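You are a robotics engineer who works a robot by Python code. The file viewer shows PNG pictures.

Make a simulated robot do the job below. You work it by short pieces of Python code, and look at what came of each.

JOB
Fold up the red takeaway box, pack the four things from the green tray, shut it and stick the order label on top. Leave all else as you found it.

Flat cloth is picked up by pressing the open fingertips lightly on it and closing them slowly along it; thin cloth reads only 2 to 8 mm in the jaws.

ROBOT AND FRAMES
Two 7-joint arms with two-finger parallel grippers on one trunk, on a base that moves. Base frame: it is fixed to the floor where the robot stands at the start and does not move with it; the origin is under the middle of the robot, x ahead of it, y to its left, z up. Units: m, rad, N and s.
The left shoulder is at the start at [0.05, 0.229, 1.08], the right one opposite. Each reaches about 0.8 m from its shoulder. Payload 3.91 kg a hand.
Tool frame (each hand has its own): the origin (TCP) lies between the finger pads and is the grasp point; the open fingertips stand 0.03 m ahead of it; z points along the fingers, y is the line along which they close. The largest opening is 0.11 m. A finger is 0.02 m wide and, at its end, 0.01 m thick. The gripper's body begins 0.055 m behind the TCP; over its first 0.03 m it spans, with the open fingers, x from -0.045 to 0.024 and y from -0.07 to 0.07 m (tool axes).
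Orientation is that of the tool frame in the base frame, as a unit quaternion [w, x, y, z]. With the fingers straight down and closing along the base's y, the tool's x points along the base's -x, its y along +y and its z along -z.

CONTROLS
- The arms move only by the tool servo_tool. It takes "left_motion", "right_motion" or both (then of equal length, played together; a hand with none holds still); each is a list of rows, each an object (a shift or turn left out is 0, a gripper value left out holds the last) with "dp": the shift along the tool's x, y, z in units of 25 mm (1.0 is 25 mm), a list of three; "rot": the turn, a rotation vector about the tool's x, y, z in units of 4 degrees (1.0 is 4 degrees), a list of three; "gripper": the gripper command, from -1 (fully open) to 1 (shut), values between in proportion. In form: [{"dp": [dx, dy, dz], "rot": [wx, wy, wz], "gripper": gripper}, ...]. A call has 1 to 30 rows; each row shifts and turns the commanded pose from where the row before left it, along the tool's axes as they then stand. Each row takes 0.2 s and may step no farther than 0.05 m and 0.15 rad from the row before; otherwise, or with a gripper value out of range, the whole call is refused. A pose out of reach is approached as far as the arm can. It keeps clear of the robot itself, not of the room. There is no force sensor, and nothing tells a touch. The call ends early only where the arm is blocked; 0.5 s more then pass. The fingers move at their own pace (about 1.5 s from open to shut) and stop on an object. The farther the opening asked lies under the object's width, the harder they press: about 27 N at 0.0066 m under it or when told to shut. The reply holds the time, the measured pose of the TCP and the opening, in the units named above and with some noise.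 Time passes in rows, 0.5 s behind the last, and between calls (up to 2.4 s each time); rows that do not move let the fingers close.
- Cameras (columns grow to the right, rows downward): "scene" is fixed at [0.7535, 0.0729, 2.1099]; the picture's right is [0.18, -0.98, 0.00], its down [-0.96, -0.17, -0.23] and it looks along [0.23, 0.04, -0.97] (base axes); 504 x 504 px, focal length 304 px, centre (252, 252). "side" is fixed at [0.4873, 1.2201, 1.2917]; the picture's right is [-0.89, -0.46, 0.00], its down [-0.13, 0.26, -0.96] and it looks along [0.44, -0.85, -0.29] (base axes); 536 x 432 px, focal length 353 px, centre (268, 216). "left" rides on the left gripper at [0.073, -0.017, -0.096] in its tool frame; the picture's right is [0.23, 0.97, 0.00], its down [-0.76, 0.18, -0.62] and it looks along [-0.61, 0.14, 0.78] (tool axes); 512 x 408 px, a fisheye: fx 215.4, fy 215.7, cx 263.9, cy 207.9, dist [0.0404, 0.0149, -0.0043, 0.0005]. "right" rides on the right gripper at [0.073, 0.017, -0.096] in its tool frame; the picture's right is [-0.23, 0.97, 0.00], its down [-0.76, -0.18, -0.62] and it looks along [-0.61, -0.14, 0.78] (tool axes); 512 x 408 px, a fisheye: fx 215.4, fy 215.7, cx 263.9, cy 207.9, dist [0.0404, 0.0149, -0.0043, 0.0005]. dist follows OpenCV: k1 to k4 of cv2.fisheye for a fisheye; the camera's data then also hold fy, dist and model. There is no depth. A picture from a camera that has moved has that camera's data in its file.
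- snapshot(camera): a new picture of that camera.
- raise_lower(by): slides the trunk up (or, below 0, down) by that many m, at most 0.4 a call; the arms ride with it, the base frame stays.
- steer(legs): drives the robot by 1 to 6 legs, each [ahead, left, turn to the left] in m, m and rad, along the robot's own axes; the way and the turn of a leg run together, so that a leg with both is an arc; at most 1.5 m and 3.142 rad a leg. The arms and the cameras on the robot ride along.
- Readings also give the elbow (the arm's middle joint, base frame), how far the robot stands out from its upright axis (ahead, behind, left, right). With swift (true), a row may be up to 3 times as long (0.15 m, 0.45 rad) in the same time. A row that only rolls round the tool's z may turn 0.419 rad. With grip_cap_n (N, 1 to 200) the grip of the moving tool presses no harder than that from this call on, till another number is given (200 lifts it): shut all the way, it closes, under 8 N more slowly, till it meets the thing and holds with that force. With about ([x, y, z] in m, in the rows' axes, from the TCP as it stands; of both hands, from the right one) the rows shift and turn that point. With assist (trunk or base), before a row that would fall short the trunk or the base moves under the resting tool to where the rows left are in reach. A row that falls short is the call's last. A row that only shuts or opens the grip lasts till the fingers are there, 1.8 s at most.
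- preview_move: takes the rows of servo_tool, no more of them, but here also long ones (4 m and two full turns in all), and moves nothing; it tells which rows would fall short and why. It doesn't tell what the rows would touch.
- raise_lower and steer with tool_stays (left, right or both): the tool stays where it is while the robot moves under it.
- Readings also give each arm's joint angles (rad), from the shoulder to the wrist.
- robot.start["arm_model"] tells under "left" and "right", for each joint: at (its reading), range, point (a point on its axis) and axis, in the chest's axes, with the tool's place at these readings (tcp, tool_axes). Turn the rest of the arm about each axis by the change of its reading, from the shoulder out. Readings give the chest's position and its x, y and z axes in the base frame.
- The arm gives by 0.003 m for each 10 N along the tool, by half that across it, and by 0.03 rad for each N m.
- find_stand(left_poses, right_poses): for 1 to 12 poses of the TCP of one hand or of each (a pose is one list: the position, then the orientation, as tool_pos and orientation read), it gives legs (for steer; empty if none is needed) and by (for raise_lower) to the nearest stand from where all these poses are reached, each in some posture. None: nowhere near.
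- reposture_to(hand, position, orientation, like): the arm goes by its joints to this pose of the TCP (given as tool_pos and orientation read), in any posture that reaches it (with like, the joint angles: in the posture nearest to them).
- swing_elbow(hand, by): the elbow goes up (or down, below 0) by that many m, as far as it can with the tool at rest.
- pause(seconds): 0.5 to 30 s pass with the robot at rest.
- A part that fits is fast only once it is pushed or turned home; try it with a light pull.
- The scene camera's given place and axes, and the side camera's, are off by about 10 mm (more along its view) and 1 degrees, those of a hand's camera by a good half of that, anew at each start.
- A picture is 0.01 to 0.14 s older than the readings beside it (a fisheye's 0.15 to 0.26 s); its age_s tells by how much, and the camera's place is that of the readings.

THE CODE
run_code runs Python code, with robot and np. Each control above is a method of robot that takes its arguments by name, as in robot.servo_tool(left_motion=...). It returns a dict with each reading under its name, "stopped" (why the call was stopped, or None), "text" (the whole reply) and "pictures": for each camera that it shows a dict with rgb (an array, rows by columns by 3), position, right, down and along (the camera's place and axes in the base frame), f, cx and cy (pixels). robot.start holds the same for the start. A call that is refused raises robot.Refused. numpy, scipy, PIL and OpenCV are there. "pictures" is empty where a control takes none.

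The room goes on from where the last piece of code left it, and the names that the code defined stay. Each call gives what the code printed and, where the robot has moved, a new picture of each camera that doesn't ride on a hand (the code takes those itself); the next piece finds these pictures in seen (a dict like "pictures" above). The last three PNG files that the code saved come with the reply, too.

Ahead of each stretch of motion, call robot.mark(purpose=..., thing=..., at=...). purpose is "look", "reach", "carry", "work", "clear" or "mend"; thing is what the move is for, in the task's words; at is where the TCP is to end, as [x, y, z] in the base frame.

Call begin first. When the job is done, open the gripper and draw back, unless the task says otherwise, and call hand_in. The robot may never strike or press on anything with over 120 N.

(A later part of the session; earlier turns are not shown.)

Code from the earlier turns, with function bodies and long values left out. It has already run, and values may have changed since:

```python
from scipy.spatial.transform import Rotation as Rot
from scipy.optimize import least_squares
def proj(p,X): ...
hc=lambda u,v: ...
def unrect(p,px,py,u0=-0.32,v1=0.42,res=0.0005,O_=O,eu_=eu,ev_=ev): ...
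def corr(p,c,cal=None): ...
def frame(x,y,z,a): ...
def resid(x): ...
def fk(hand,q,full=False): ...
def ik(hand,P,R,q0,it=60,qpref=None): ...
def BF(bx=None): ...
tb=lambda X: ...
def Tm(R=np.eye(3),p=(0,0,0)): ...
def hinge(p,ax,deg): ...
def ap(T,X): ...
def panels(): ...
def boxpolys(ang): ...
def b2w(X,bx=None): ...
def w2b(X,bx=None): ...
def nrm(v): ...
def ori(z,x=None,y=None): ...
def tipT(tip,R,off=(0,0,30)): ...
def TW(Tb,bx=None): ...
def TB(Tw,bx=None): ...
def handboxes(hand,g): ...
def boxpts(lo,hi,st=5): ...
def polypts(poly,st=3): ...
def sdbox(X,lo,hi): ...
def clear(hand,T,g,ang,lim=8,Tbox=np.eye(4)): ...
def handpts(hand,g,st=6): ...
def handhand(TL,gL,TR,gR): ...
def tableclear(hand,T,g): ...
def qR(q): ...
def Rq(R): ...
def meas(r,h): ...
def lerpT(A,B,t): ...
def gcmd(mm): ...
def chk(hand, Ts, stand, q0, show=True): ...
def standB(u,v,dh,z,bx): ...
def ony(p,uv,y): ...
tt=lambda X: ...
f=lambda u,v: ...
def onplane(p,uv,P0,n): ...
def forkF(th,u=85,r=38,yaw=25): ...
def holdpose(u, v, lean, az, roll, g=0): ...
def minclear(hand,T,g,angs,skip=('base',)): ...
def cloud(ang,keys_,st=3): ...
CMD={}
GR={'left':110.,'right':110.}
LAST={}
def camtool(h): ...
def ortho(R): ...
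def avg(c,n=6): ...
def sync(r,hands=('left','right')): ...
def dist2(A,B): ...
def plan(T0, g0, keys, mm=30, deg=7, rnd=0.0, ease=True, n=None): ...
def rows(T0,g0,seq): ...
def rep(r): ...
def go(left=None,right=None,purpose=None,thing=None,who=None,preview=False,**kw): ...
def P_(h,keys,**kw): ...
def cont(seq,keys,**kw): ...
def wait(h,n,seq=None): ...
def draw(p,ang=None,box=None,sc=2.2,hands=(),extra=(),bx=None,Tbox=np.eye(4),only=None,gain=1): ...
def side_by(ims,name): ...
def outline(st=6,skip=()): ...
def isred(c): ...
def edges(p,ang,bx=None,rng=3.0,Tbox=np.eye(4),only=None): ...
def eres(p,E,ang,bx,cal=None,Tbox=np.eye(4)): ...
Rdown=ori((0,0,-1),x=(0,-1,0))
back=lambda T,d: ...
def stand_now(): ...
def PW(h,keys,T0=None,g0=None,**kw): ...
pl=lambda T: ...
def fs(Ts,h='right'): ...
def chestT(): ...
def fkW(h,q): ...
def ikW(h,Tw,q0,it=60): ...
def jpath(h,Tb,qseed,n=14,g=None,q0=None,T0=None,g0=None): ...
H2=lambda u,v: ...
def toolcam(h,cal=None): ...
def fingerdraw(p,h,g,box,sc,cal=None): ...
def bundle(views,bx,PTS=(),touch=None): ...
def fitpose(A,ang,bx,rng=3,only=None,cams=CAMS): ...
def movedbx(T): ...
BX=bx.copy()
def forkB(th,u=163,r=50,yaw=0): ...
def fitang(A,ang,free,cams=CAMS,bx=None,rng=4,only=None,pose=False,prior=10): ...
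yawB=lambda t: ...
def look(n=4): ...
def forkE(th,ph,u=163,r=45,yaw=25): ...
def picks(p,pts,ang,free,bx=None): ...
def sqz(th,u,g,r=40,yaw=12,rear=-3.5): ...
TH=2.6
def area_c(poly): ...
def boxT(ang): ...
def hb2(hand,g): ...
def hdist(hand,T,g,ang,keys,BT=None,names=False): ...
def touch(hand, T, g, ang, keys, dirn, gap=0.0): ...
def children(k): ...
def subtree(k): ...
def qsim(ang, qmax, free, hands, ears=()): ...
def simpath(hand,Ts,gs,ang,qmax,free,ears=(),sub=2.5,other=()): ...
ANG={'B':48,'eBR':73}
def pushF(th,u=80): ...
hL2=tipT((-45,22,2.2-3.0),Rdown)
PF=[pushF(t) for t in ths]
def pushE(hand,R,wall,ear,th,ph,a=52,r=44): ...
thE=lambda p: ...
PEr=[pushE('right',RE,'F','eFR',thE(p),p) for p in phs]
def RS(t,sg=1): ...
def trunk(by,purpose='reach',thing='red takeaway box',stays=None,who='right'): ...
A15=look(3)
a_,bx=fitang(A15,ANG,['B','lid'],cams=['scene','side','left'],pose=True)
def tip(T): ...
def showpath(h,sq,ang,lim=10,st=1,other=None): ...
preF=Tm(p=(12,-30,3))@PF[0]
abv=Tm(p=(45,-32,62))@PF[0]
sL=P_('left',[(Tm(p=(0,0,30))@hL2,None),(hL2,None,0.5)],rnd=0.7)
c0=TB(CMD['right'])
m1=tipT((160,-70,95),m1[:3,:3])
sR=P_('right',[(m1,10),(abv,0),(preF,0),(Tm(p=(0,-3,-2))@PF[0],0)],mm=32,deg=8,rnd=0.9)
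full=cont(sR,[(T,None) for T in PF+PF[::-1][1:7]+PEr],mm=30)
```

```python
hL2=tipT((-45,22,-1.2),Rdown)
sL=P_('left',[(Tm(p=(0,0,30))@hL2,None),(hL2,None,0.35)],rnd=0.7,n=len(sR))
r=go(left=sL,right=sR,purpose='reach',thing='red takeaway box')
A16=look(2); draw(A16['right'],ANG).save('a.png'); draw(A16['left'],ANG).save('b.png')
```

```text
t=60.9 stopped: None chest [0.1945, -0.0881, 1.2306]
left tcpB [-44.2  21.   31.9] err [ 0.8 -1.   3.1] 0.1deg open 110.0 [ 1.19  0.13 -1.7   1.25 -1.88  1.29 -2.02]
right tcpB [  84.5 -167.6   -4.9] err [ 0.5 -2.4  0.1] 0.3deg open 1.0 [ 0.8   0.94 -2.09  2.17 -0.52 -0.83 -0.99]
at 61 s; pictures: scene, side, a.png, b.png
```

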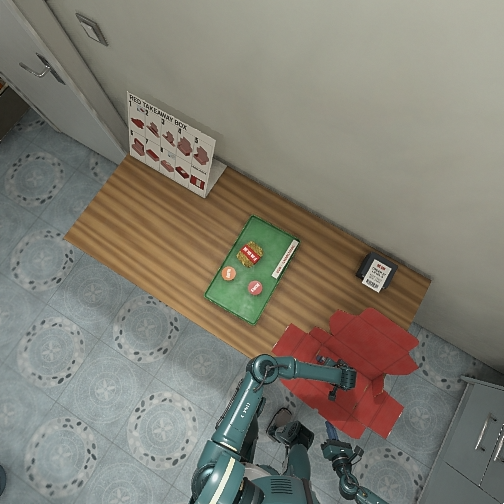

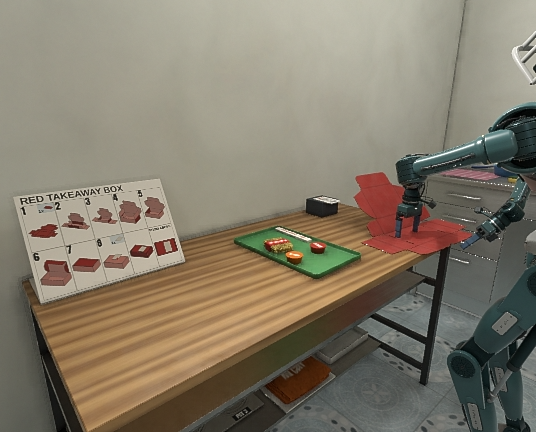

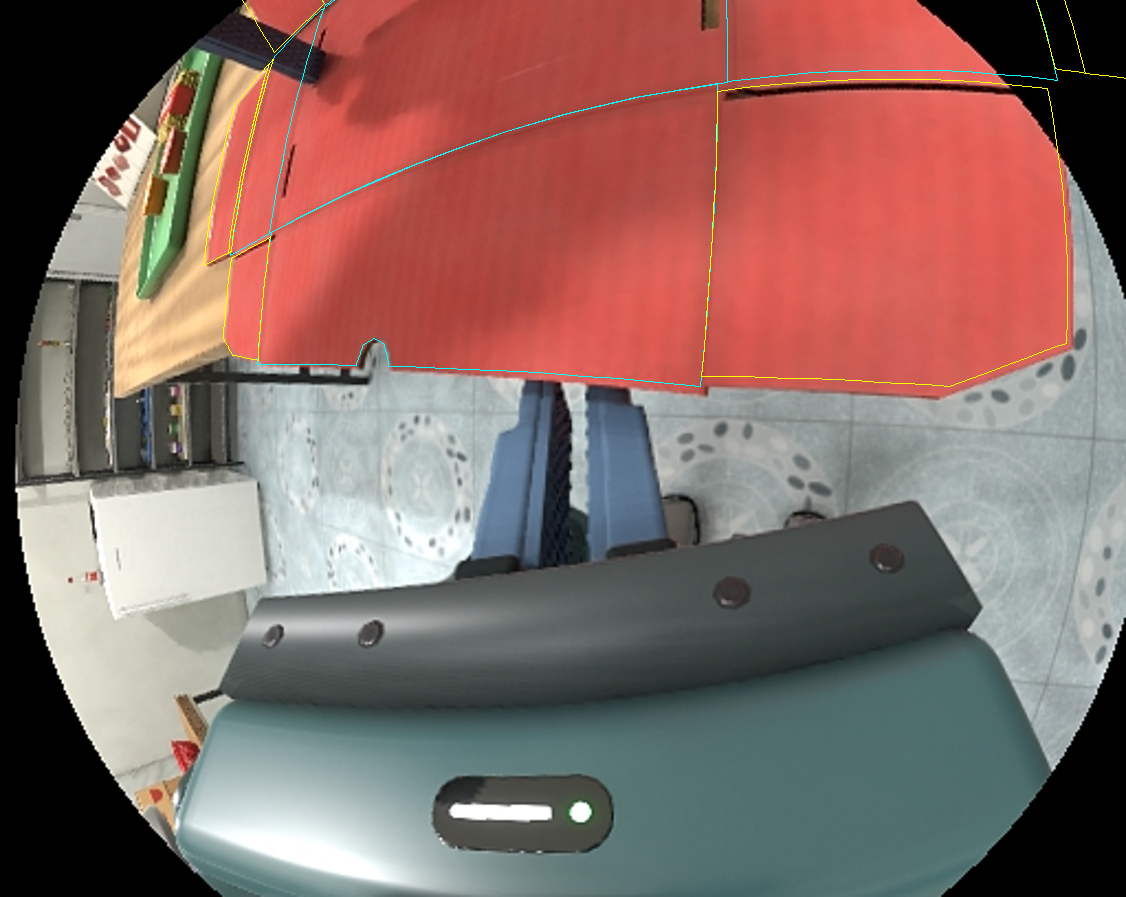

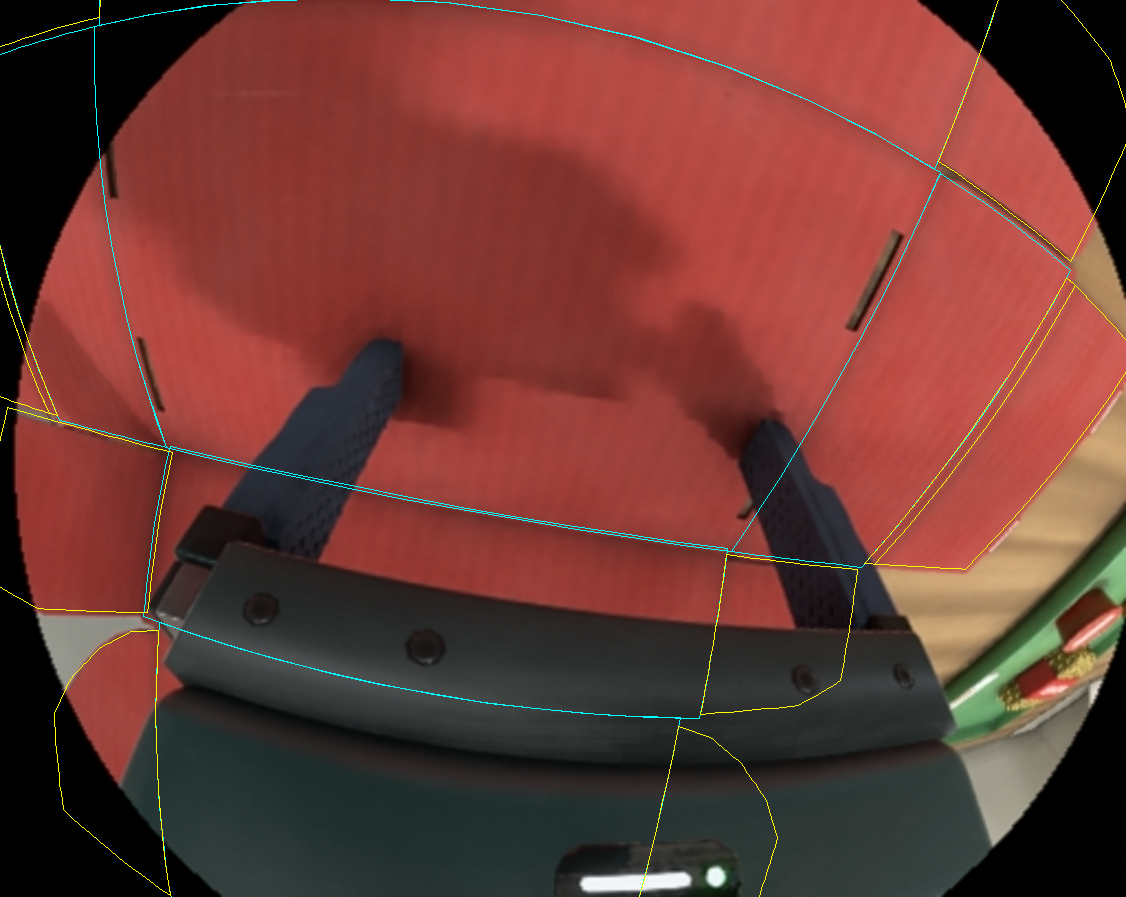

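```python
def rows(T0,g0,seq):
    R=[];A=T0;gp=g0; gs=[g for T,g in seq]
    for i,(T,g) in enumerate(seq):
        row={'dp':(A[:3,:3].T@(T[:3,3]-A[:3,3])/0.025).tolist(),'rot':(Rot.from_matrix(A[:3,:3].T@T[:3,:3]).as_rotvec()/np.radians(4)).tolist()}
        j=i
        while j+1<len(gs) and abs(gs[j+1]-gs[j])>1e-6 and (j==i or (gs[j+1]-gs[j])*(gs[j]-gs[j-1])>0): j+=1
        if abs(gs[j]-g)<4: g=gs[j]
        if abs(g-gp)>=4 or (abs(g-gp)>0.3 and g==gs[j]): row['gripper']=gcmd(g); gp=g
        R.append(row);A=T
    return R
BX[2]=0.8027
sR=P_('right',[(T,None) for T in PF],mm=12,rnd=0.5)
r=go(right=sR,purpose='work',thing='red takeaway box')
A17=look(2); ang=dict(ANG,F=143); draw(A17['right'],ang).save('a.png'); draw(A17['left'],ang).save('b.png')
```

```text
t=64.2 stopped: None chest [0.1944, -0.0883, 1.2315]
left tcpB [-42.9  22.   30.5] err [2.1 0.  3.1] 0.3deg open 110.0 [ 1.19  0.13 -1.7   1.25 -1.89  1.29 -2.02]
right tcpB [ 89.8 -61.9  51.2] err [ 2.8 -4.  -0. ] 0.2deg open 0.9 [ 1.15  0.97 -2.06  2.15 -0.07 -0.63 -1.17]
at 64 s; pictures: scene, side, a.png, b.png
```

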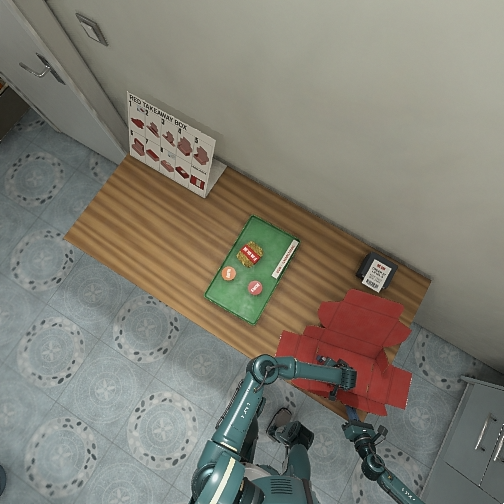

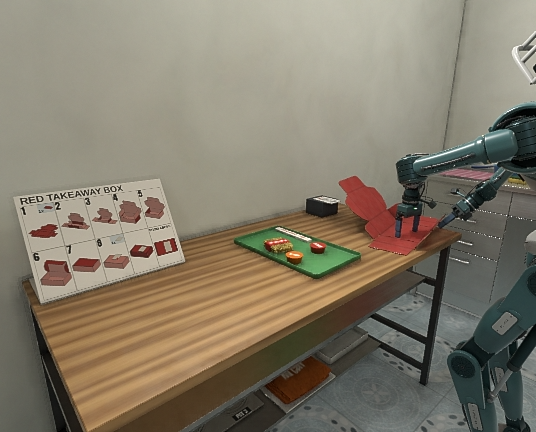

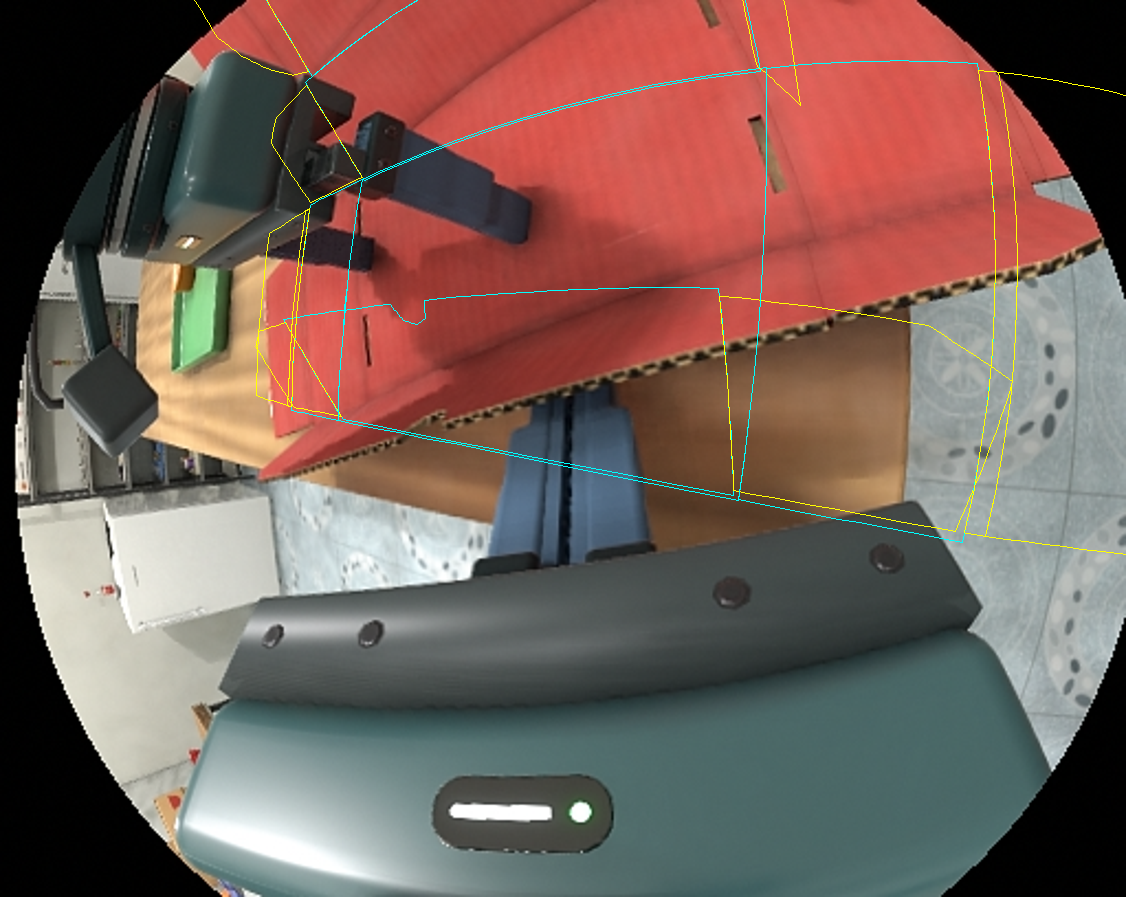

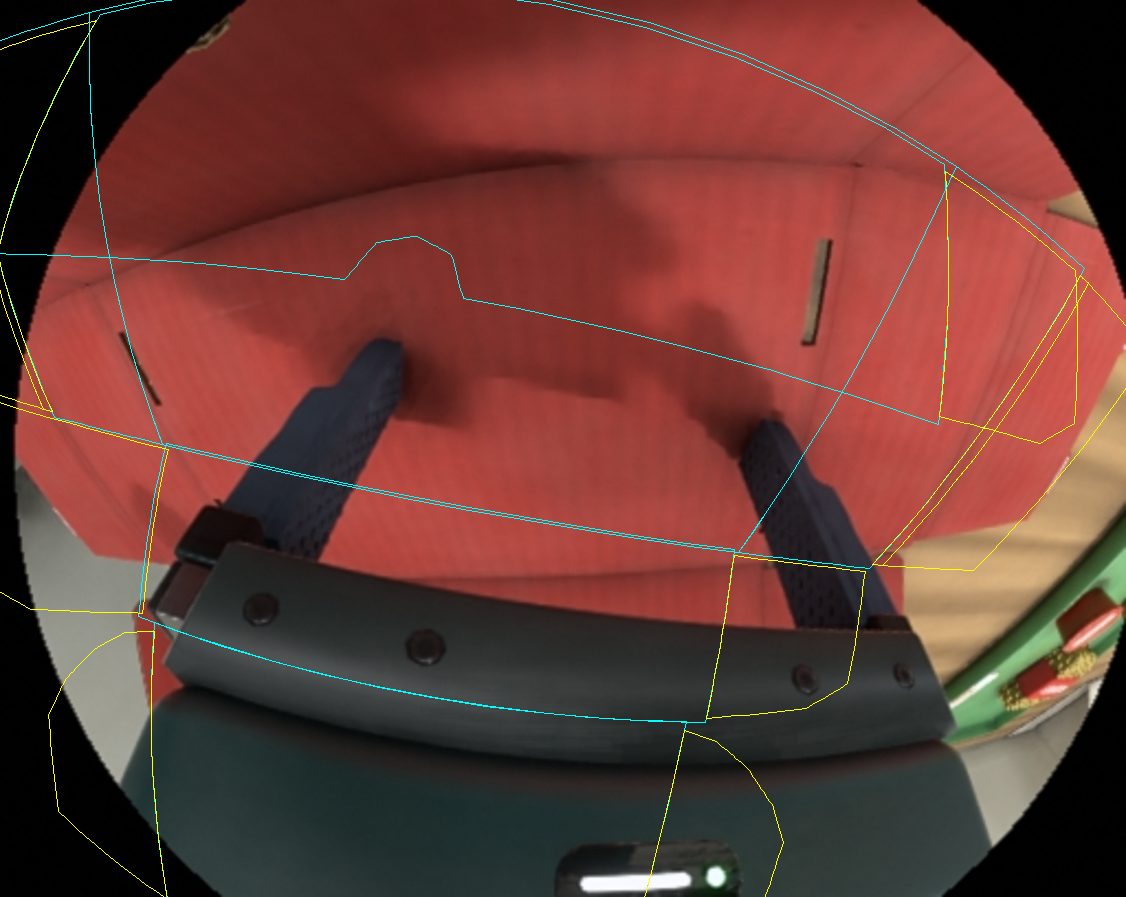

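```python
def posepicks(obs,ang,free=(),bx=None):
    bx=(BX if bx is None else bx).copy()
    def f(x):
        a_=dict(ang); a_.update(zip(free,x[3:])); BT=boxT(a_); b=bx.copy(); b[[0,1,3]]+=x[:3]
        return np.concatenate([proj(corr(p,p['name']),b2w(ap(BT[k],np.array(X,float)),b))[0]-uv for p,k,X,uv in obs])
    S=least_squares(f,np.r_[0,0,0,[ang[k] for k in free]],x_scale=np.r_[.01,.01,.05,np.ones(len(free))*3]); b=bx.copy(); b[[0,1,3]]+=S.x[:3]
    a_=dict(ang); a_.update(zip(free,np.round(S.x[3:],1).tolist()))
    print('shift',np.round(w2b(b[:3]),1),'turn %.1f'%np.degrees(b[3]-BX[3]),a_,np.round(S.fun,1)); return a_,b
pL,pR=A17['left'],A17['right']
a_,bx=posepicks([(pL,'base',(-114.7,-40,0),H2(816,292)),(pL,'base',(114.7,-40,0),H2(139,368)),(pL,'base',(-120,-77,0),H2(858,165)),(pR,'base',(114.7,-40,0),H2(768,155)),(pR,'base',(-114.7,-40,0),H2(367,340)),(pR,'F',(118.3,-149,0),H2(832,318)),(pR,'F',(0,-140,0),H2(437,413))],dict(ANG,F=55),['F'])
a17,bx=fitang(A17,a_,['B','lid','F'],bx=bx,pose=True)
draw(A17['right'],a17,bx=bx).save('a.png'); draw(A17['scene'],a17,(250,270,430,440),6,bx=bx).save('b.png')
for h in('left','right'): print(h,TB(meas(LAST['r'],h),bx))
```

```text
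shift [ 0.2 45.2  0. ] turn 17.5 {'B': 48, 'eBR': 73, 'F': 58.3} [ 1.8  1.9 -1.8  0.5 -0.6 -1.2  0.9 -1.9 -2.4 -0.1  1.1  0.1 -3.3  1.3]
fit [236, 239, 47, 49] rms 1.13 {'B': 42.4, 'eBR': 73, 'F': 59.2, 'lid': -1.0} shift [-2.6 43.2  0. ] turn 18.1
left [[ -0.3107  -0.9505   0.0023 -44.9223]
 [ -0.9505   0.3107   0.0038  -7.6051]
 [ -0.0043  -0.001   -1.      30.5   ]
 [  0.       0.       0.       1.    ]]
right [[   0.2532    0.9123   -0.3219   55.134 ]
 [   0.7777    0.0059    0.6286 -128.6471]
 [   0.5753   -0.4095   -0.708    51.2   ]
 [   0.        0.        0.        1.    ]]
at 64 s; pictures: a.png, b.png
```

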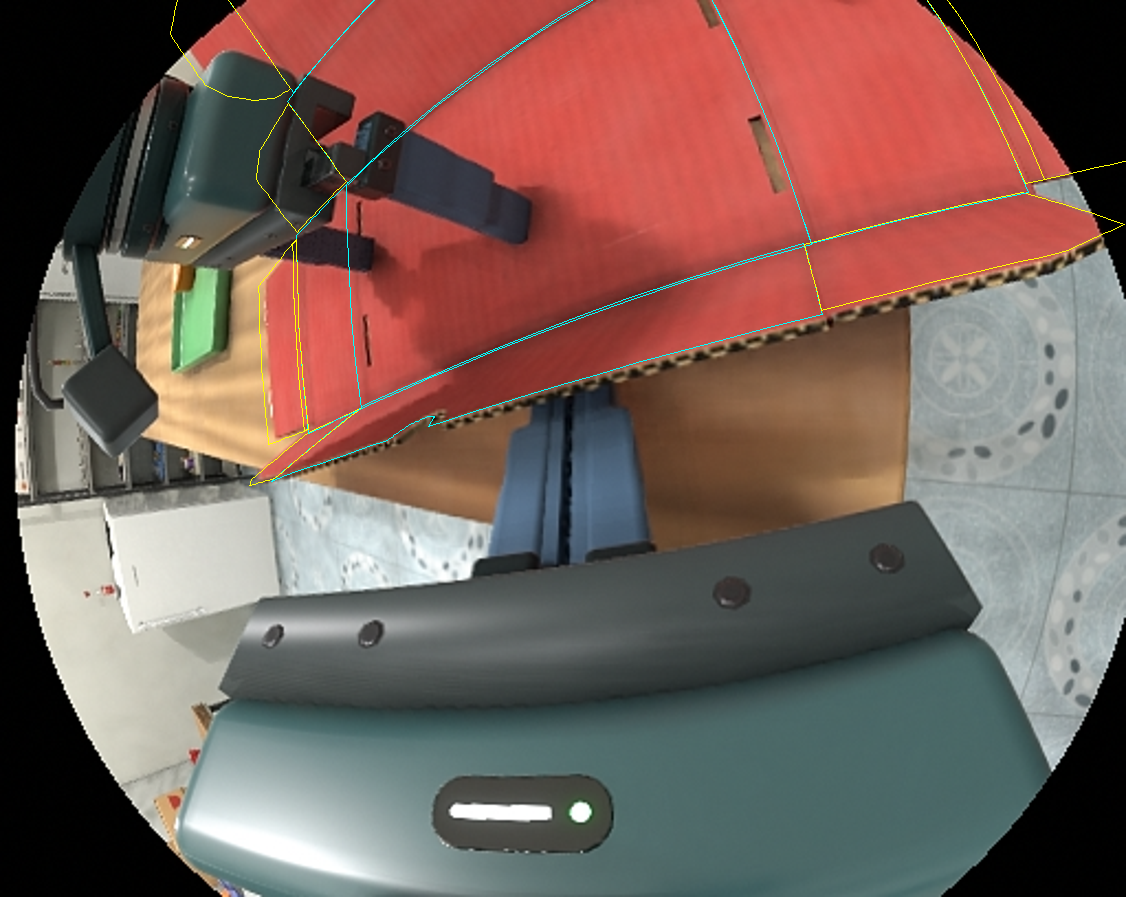

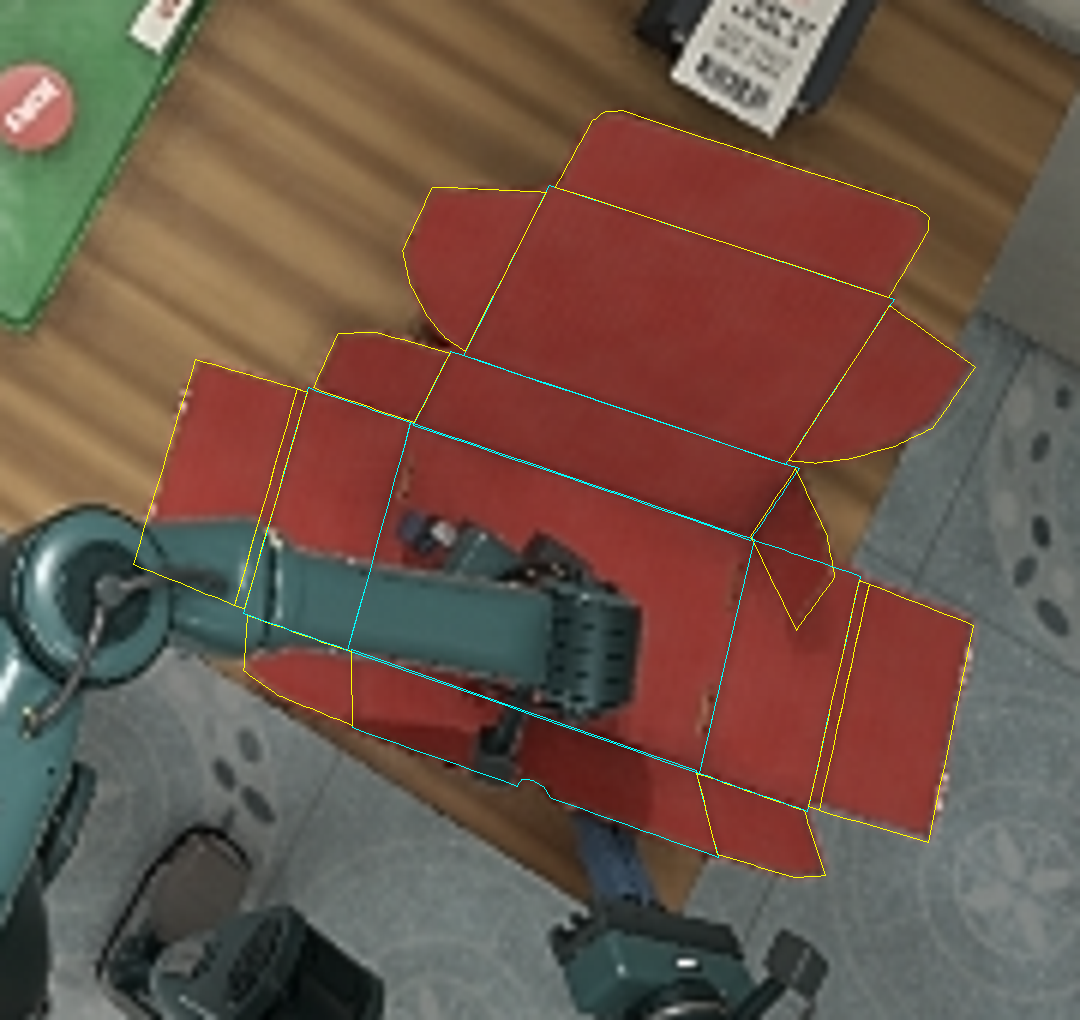

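```python
BX=bx.copy(); BX2=bx.copy(); ANG={'B':42.4,'eBR':73,'lid':-1}
RF=TB(CMD['right'])[:3,:3].copy()
def pushF(th,u=45):
    H=boxT({'F':th})['F']
    if th<=48:
        e=ap(H,[u+8,-149.6,-TH])[0]; T=Tm(RF,e-RF@np.array([10,0,8.]))
        return touch('right',T,0,{'F':th},['F'],RF[:,0])
    r=np.interp(th,[55,80,145],[52,56,58]); e=ap(H,[u,-77.1-r,-TH])[0]
    off=np.array([np.interp(th,[120,175],[10,-4]),0,30.])
    return touch('right',Tm(RF,e-RF@off),0,{'F':th},['F'],H[:3,2])
hL2=tipT((-25,38,-10.5),Rdown)
print(tip(TB(CMD['right'])))
for t in (26,40,60,80,110,140,160,175):
    T=pushF(t); print(t,np.round(tip(T)),clear('right',T,0,dict(ANG,F=t),lim=12),tableclear('right',T,0),handhand(hL2,110,T,0),clear('left',Tm(p=(0,0,10))@hL2,110,dict(ANG,F=t),lim=12))
cl=TB(CMD['left'])
sR=P_('right',[(pushF(45),None),(pushF(26),None)],mm=12)
sL=wait('left',len(sR)); sL=cont(sL,[(Tm(p=(0,0,14))@cl,None,0.7),(Tm(p=(0,0,20))@hL2,None),(hL2,None,0.4)],mm=20,rnd=0.4)
r=go(left=sL,right=sR,purpose='mend',thing='red takeaway box',who='left')
A18=look(2); a18,bx=fitang(A18,dict(ANG,F=30),['B','F'],pose=True)
draw(A18['right'],a18,bx=bx).save('a.png')
```

```text
[  44.1127 -105.0513   30.0302]
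26 [  43. -139.    6.] {'F': 'f-:3'} -2.0 120 {'base': 'f+:-0'}
40 [  43. -130.   21.] {'F': 'f-:3'} 13.0 106 {'base': 'f+:-0'}
60 [  42. -114.   37.] {'F': 'f-:3'} 28.9 84 {'base': 'f+:-0'}
80 [ 42. -96.  48.] {'F': 'f-:3'} 39.4 66 {'base': 'f+:-0'}
110 [ 42. -68.  47.] {'F': 'f+:3'} 38.9 48 {'base': 'f+:-0'}
140 [ 44. -40.  37.] {'F': 'f+:3'} 28.3 22 {'base': 'f+:-0'}
160 [ 45. -25.  26.] {'F': 'f+:3'} 17.2 10 {'base': 'f+:-0'}
175 [ 46. -17.  14.] {'base': 'f+:4', 'F': 'f+:2'} 5.4 8 {'base': 'f+:-0'}
t=67.2 stopped: None chest [0.193, -0.0879, 1.2318]
left tcpB [-23.   37.1  29.7] err [ 2.  -0.9 10.2] 0.2deg open 109.8 [ 1.18 -0.   -1.65  0.92 -1.85  1.28 -1.91]
right tcpB [  51.7 -162.2   29.2] err [-0.6 -4.3  1.7] 0.4deg open 1.0 [ 1.01  1.   -2.04  2.15 -0.25 -0.65 -1.11]
fit [252, 225, 46, 69] rms 1.37 {'B': 42.2, 'eBR': 73, 'lid': -1, 'F': 29.9} shift [ 2.8 -0.1  0. ] turn 0.4
at 67 s; pictures: scene, side, a.png
```

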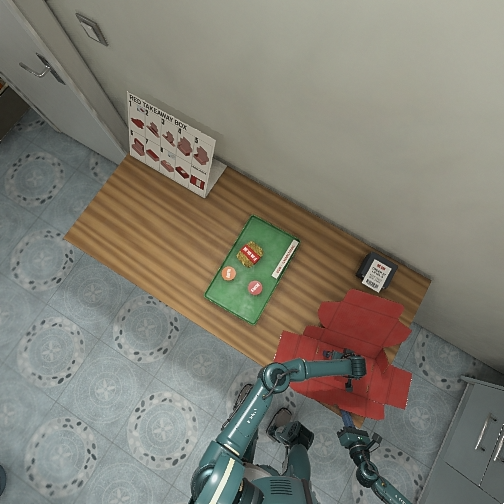

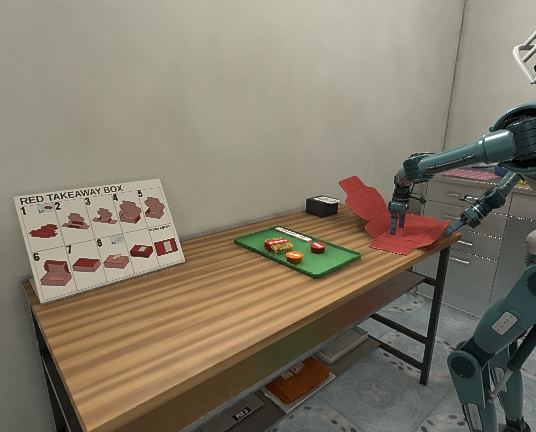

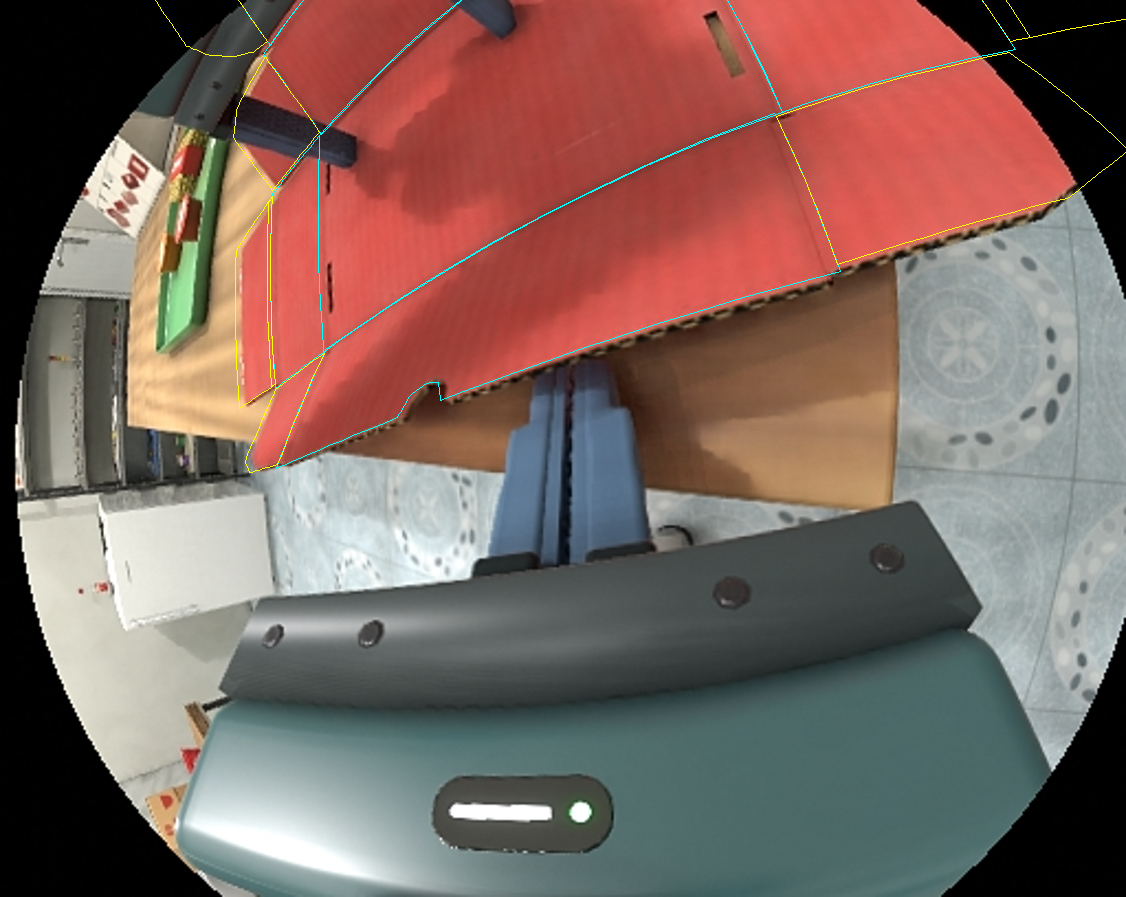

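```python
def resync(h,f=0.6):
    M=meas(LAST['r'],h); CMD[h]=lerpT(CMD[h],M,f)
CMD['right'][:3,3]+=BF()[1]@np.array([0,-0.003,0])
BX[[0,1,3]]=(BX[[0,1,3]]+bx[[0,1,3]])/2
uF=lambda t:np.interp(t,[30,60,140],[50,62,72])
PF=[pushF(t,uF(t)) for t in (34,42,50,60,70,80,95,110,125,138)]
for t in (138,160,172): print(handhand(hL2,110,pushF(t,72),0))
sR=P_('right',[(T,None) for T in PF],mm=10,rnd=0.5)
r=go(right=sR,purpose='work',thing='red takeaway box')
A19=look(2); ang=dict(ANG,F=138); draw(A19['right'],ang).save('a.png'); draw(A19['left'],ang).save('b.png')
```

```text
41
35
34
t=70.3 stopped: None chest [0.1933, -0.0884, 1.2314]
left tcpB [-22.6  39.5  30.9] err [ 3.7  1.3 11.4] 0.7deg open 109.7 [ 1.18 -0.01 -1.65  0.92 -1.85  1.28 -1.9 ]
right tcpB [ 77.7 -62.2  57.8] err [-2.3 -2.2 -0.7] 0.2deg open 0.0 [ 1.3   0.9  -2.08  1.96  0.14 -0.45 -1.26]
at 70 s; pictures: scene, side, a.png, b.png
```

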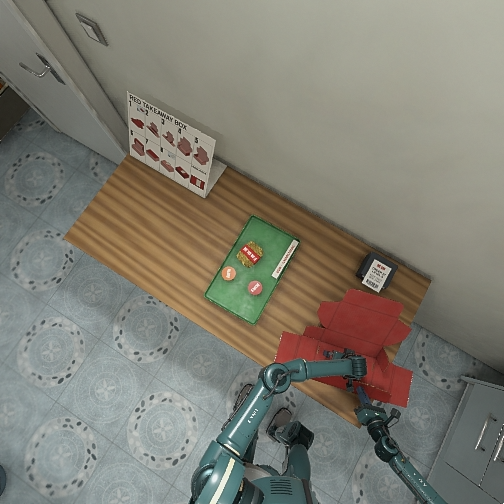

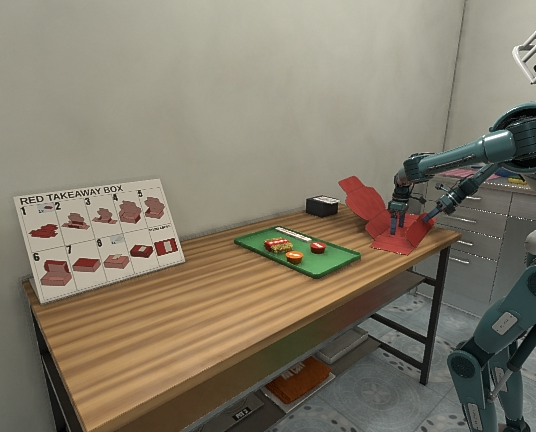

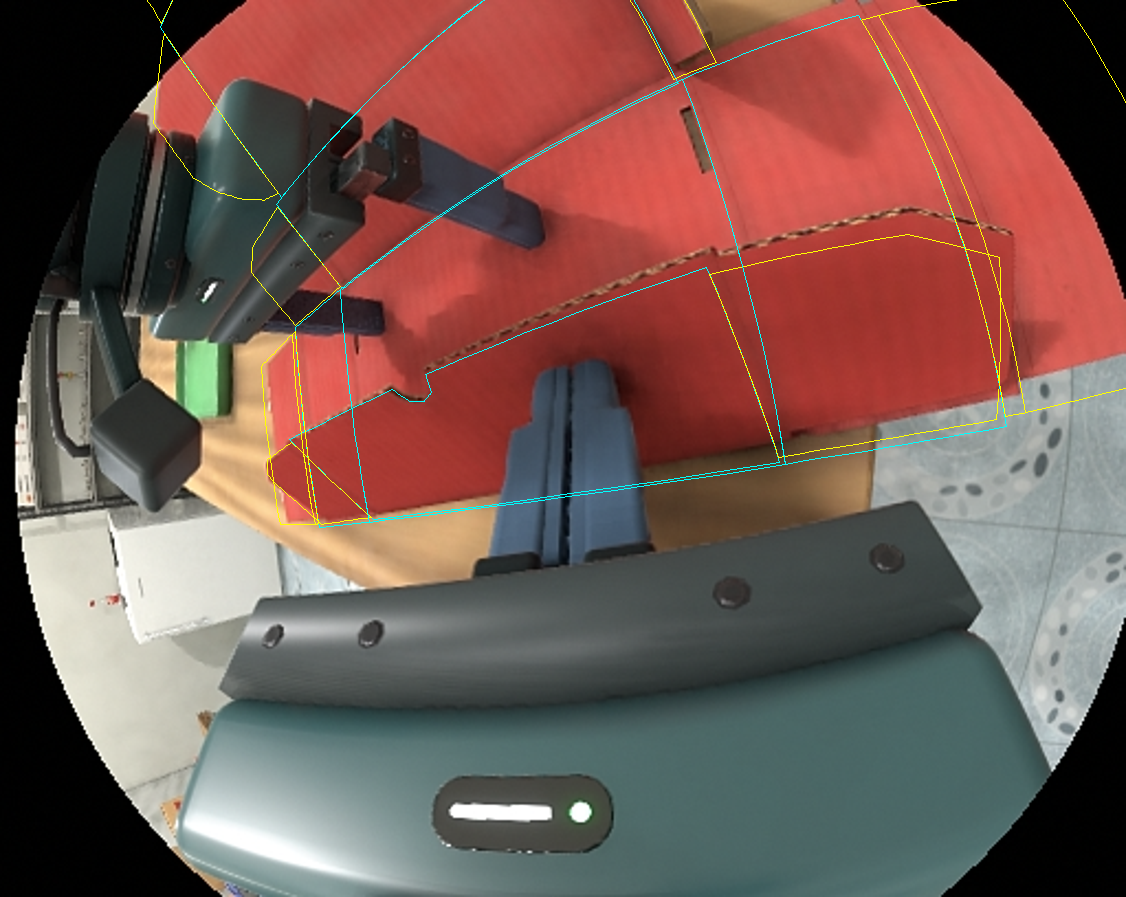

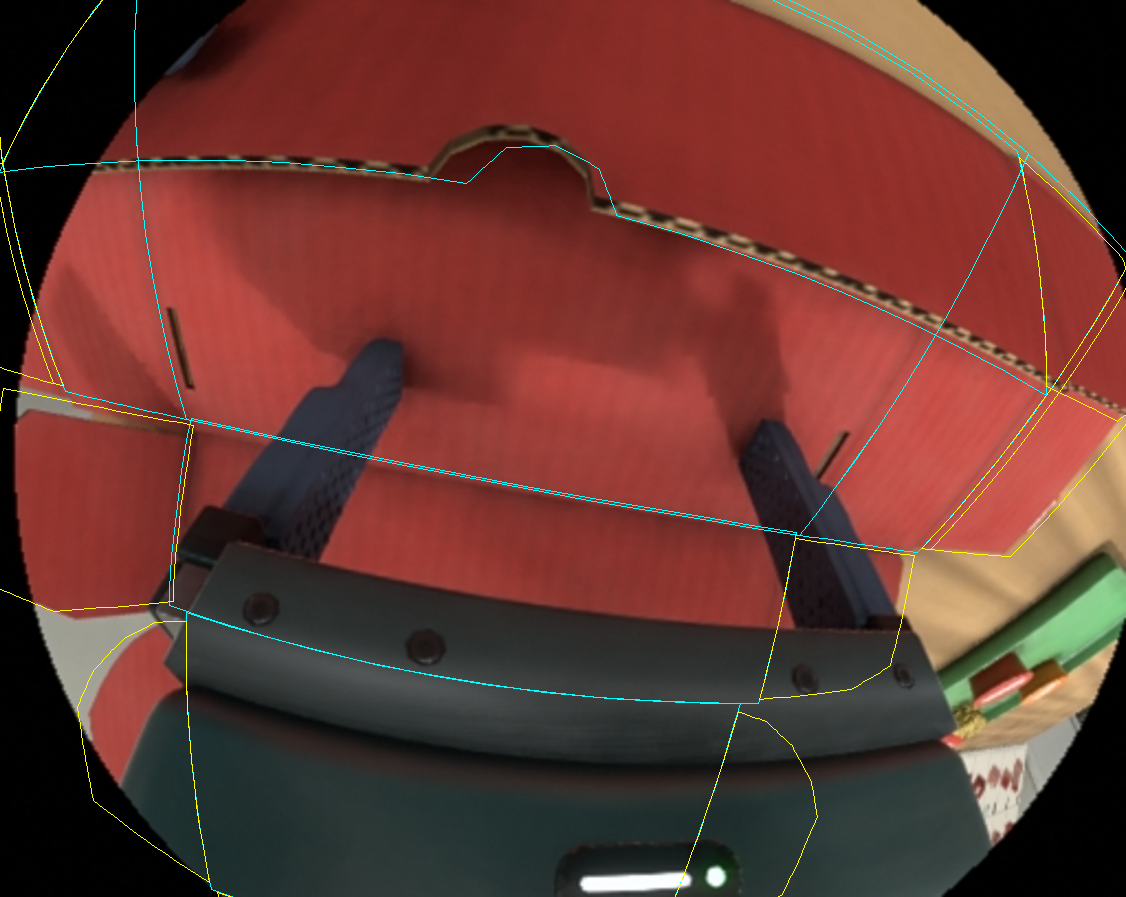

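```python
pL,pR=A19['left'],A19['right']
a_,bx=posepicks([(pL,'base',(-114.7,40,0),H2(832,455)),(pL,'base',(114.7,40,0),H2(180,348)),(pL,'F',(0,-140,-1.3),H2(515,131)),(pL,'base',(118,77,0),H2(193,432)),(pR,'base',(114.7,40,0),H2(696,140)),(pR,'F',(118.3,-149.6,-1.3),H2(714,250)),(pR,'eFR',(190.7,-132.8,-1.3),H2(1012,233)),(pR,'eFR',(190.7,-79.5,-2.6),H2(1020,397))],dict(ANG,F=135),['F'])
BX=bx.copy()
sR=P_('right',[(pushF(t,76),None) for t in (140,150,158)],mm=7,rnd=0.3)
r=go(right=sR,purpose='work',thing='red takeaway box')
A20=look(2); ang=dict(ANG,F=158); draw(A20['right'],ang).save('a.png'); draw(A20['left'],ang).save('b.png')
```

```text
shift [4.3 1.9 0. ] turn 1.9 {'B': 42.4, 'eBR': 73, 'lid': -1, 'F': 134.7} [ 1.4  1.4 -3.2 -0.8  2.1  0.1 -0.3  0.1  0.4  0.7  2.3 -0.3  1.9 -1.6 -2.4 -1. ]
t=71.7 stopped: None chest [0.1928, -0.087, 1.2311]
left tcpB [-25.5  39.1  29.3] err [3.8 1.9 9.8] 1.1deg open 109.5 [ 1.18 -0.01 -1.65  0.91 -1.85  1.28 -1.9 ]
right tcpB [ 81.6 -50.2  51.1] err [-3.9 -5.   2.9] 1.0deg open 0.0 [ 1.33  0.87 -2.11  1.86  0.18 -0.34 -1.29]
at 73 s; pictures: scene, side, a.png, b.png
```

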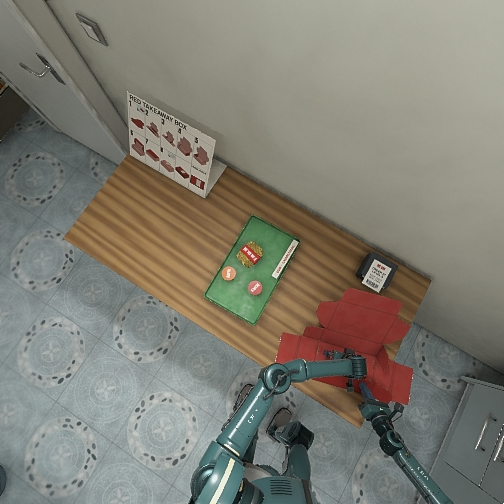

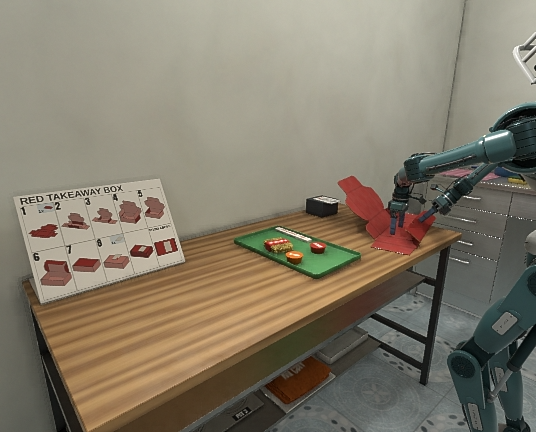

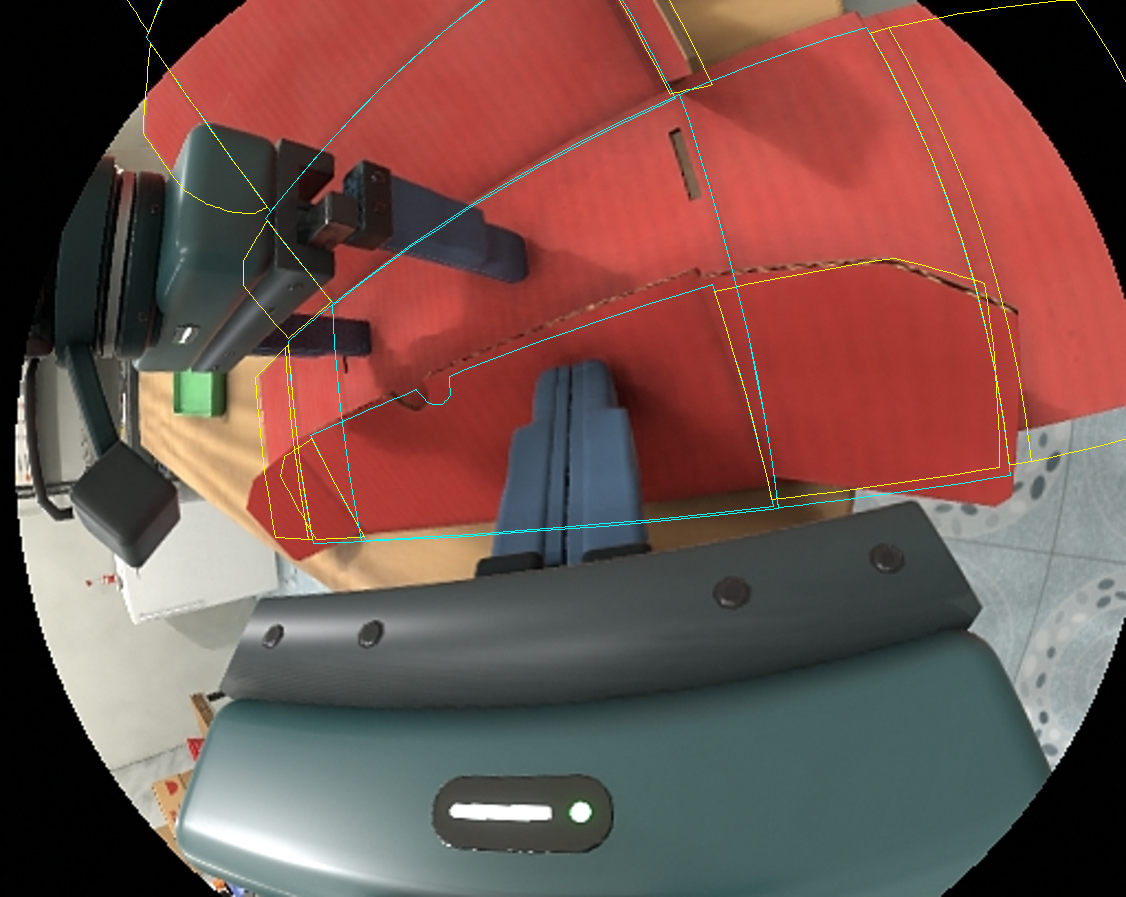

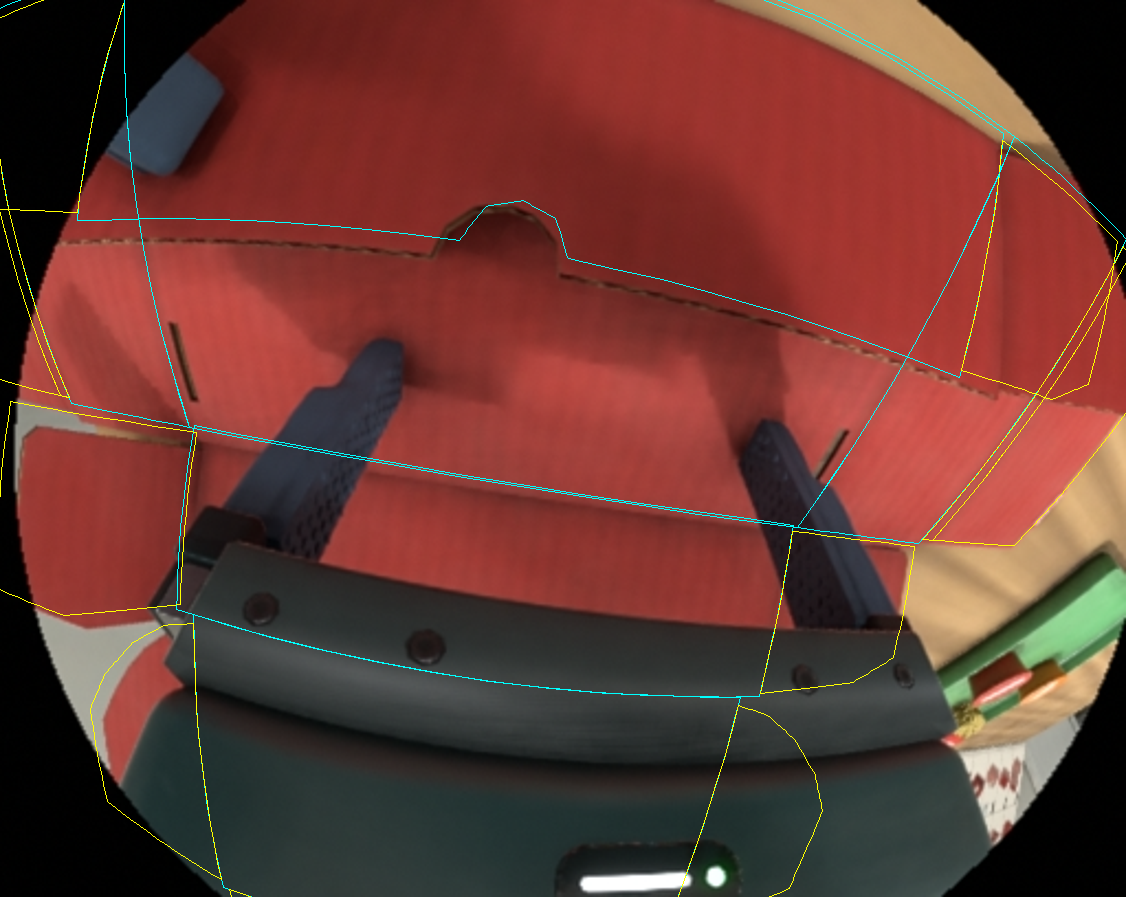

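```python
pL,pR=A20['left'],A20['right']
a_,bx=posepicks([(pL,'base',(-114.7,40,0),H2(831,455)),(pL,'base',(114.7,40,0),H2(184,362)),(pL,'F',(0,-140,-1.3),H2(505,208)),(pL,'base',(118,77,0),H2(196,443)),(pR,'base',(114.7,40,0),H2(685,165)),(pR,'F',(118.3,-149.6,-1.3),H2(698,271)),(pL,'F',(-118.3,-149.6,-1.3),H2(996,396))],dict(ANG,F=145),['F'])
BX=bx.copy()
RE=ori((-0.12,0.33,-0.935),x=(0.2,0.92,0.33))
e0=pushE('right',RE,'F','eFR',68,-12)
k=[(pushF(t,u),None) for t,u in ((135,78),(115,84),(95,92),(78,100))]
k+=[(tipT(tip(pushF(62,118))+(0,-4,3),lerpT(pushF(62),e0,0.4)[:3,:3]),None),(e0,None)]
sR=P_('right',k,mm=16,rnd=0.5)
showpath('right',sR[-6:],dict(ANG,F=72,eFR=-5))
r=go(right=sR,purpose='reach',thing='red takeaway box')
A21=look(3); a21,bx=fitang(A21,dict(ANG,F=72,eFR=-5,eFL=-5),['B','F','eFR','eFL'],pose=True)
draw(A21['right'],a21,bx=bx).save('a.png'); draw(A21['left'],a21,bx=bx).save('b.png')
```

```text
shift [0.8 5.1 0. ] turn 1.0 {'B': 42.4, 'eBR': 73, 'lid': -1, 'F': 146.6} [-1.2  3.1 -1.5 -0.5  1.7 -1.   2.2  0.   0.3 -1.5  1.  -0.6 -0.1 -1.6]
[ 102. -103.   45.] 0 {'F': 'f-:1', 'eFR': 'f+:6'} tab 37.6 
[ 115. -114.   42.] 0 {} tab 35.1 
[ 130. -116.   38.] 0 {} tab 33.4 
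[ 147. -116.   35.] 0 {} tab 35.1 
[ 160. -115.   32.] 0 {} tab 36.4 
[ 166. -115.   31.] 0 {} tab 38.7 
t=75.4 stopped: None chest [0.1931, -0.0879, 1.2307]
left tcpB [-25.8  34.6  29.2] err [3.8 2.  9.7] 0.9deg open 109.5 [ 1.18 -0.01 -1.64  0.92 -1.86  1.28 -1.9 ]
right tcpB [ 170.1 -125.5   59.4] err [-0.  -0.4  0.6] 0.1deg open 0.5 [ 1.79  0.9  -2.55  1.94  1.06 -0.46 -1.95]
fit [219, 257, 47, 73] rms 1.22 {'B': 42.6, 'eBR': 73, 'lid': -1, 'F': 77.5, 'eFR': -7.3, 'eFL': -3.1} shift [-0.2 -0.9  0. ] turn 0.1
at 75 s; pictures: scene, side, a.png, b.png
```

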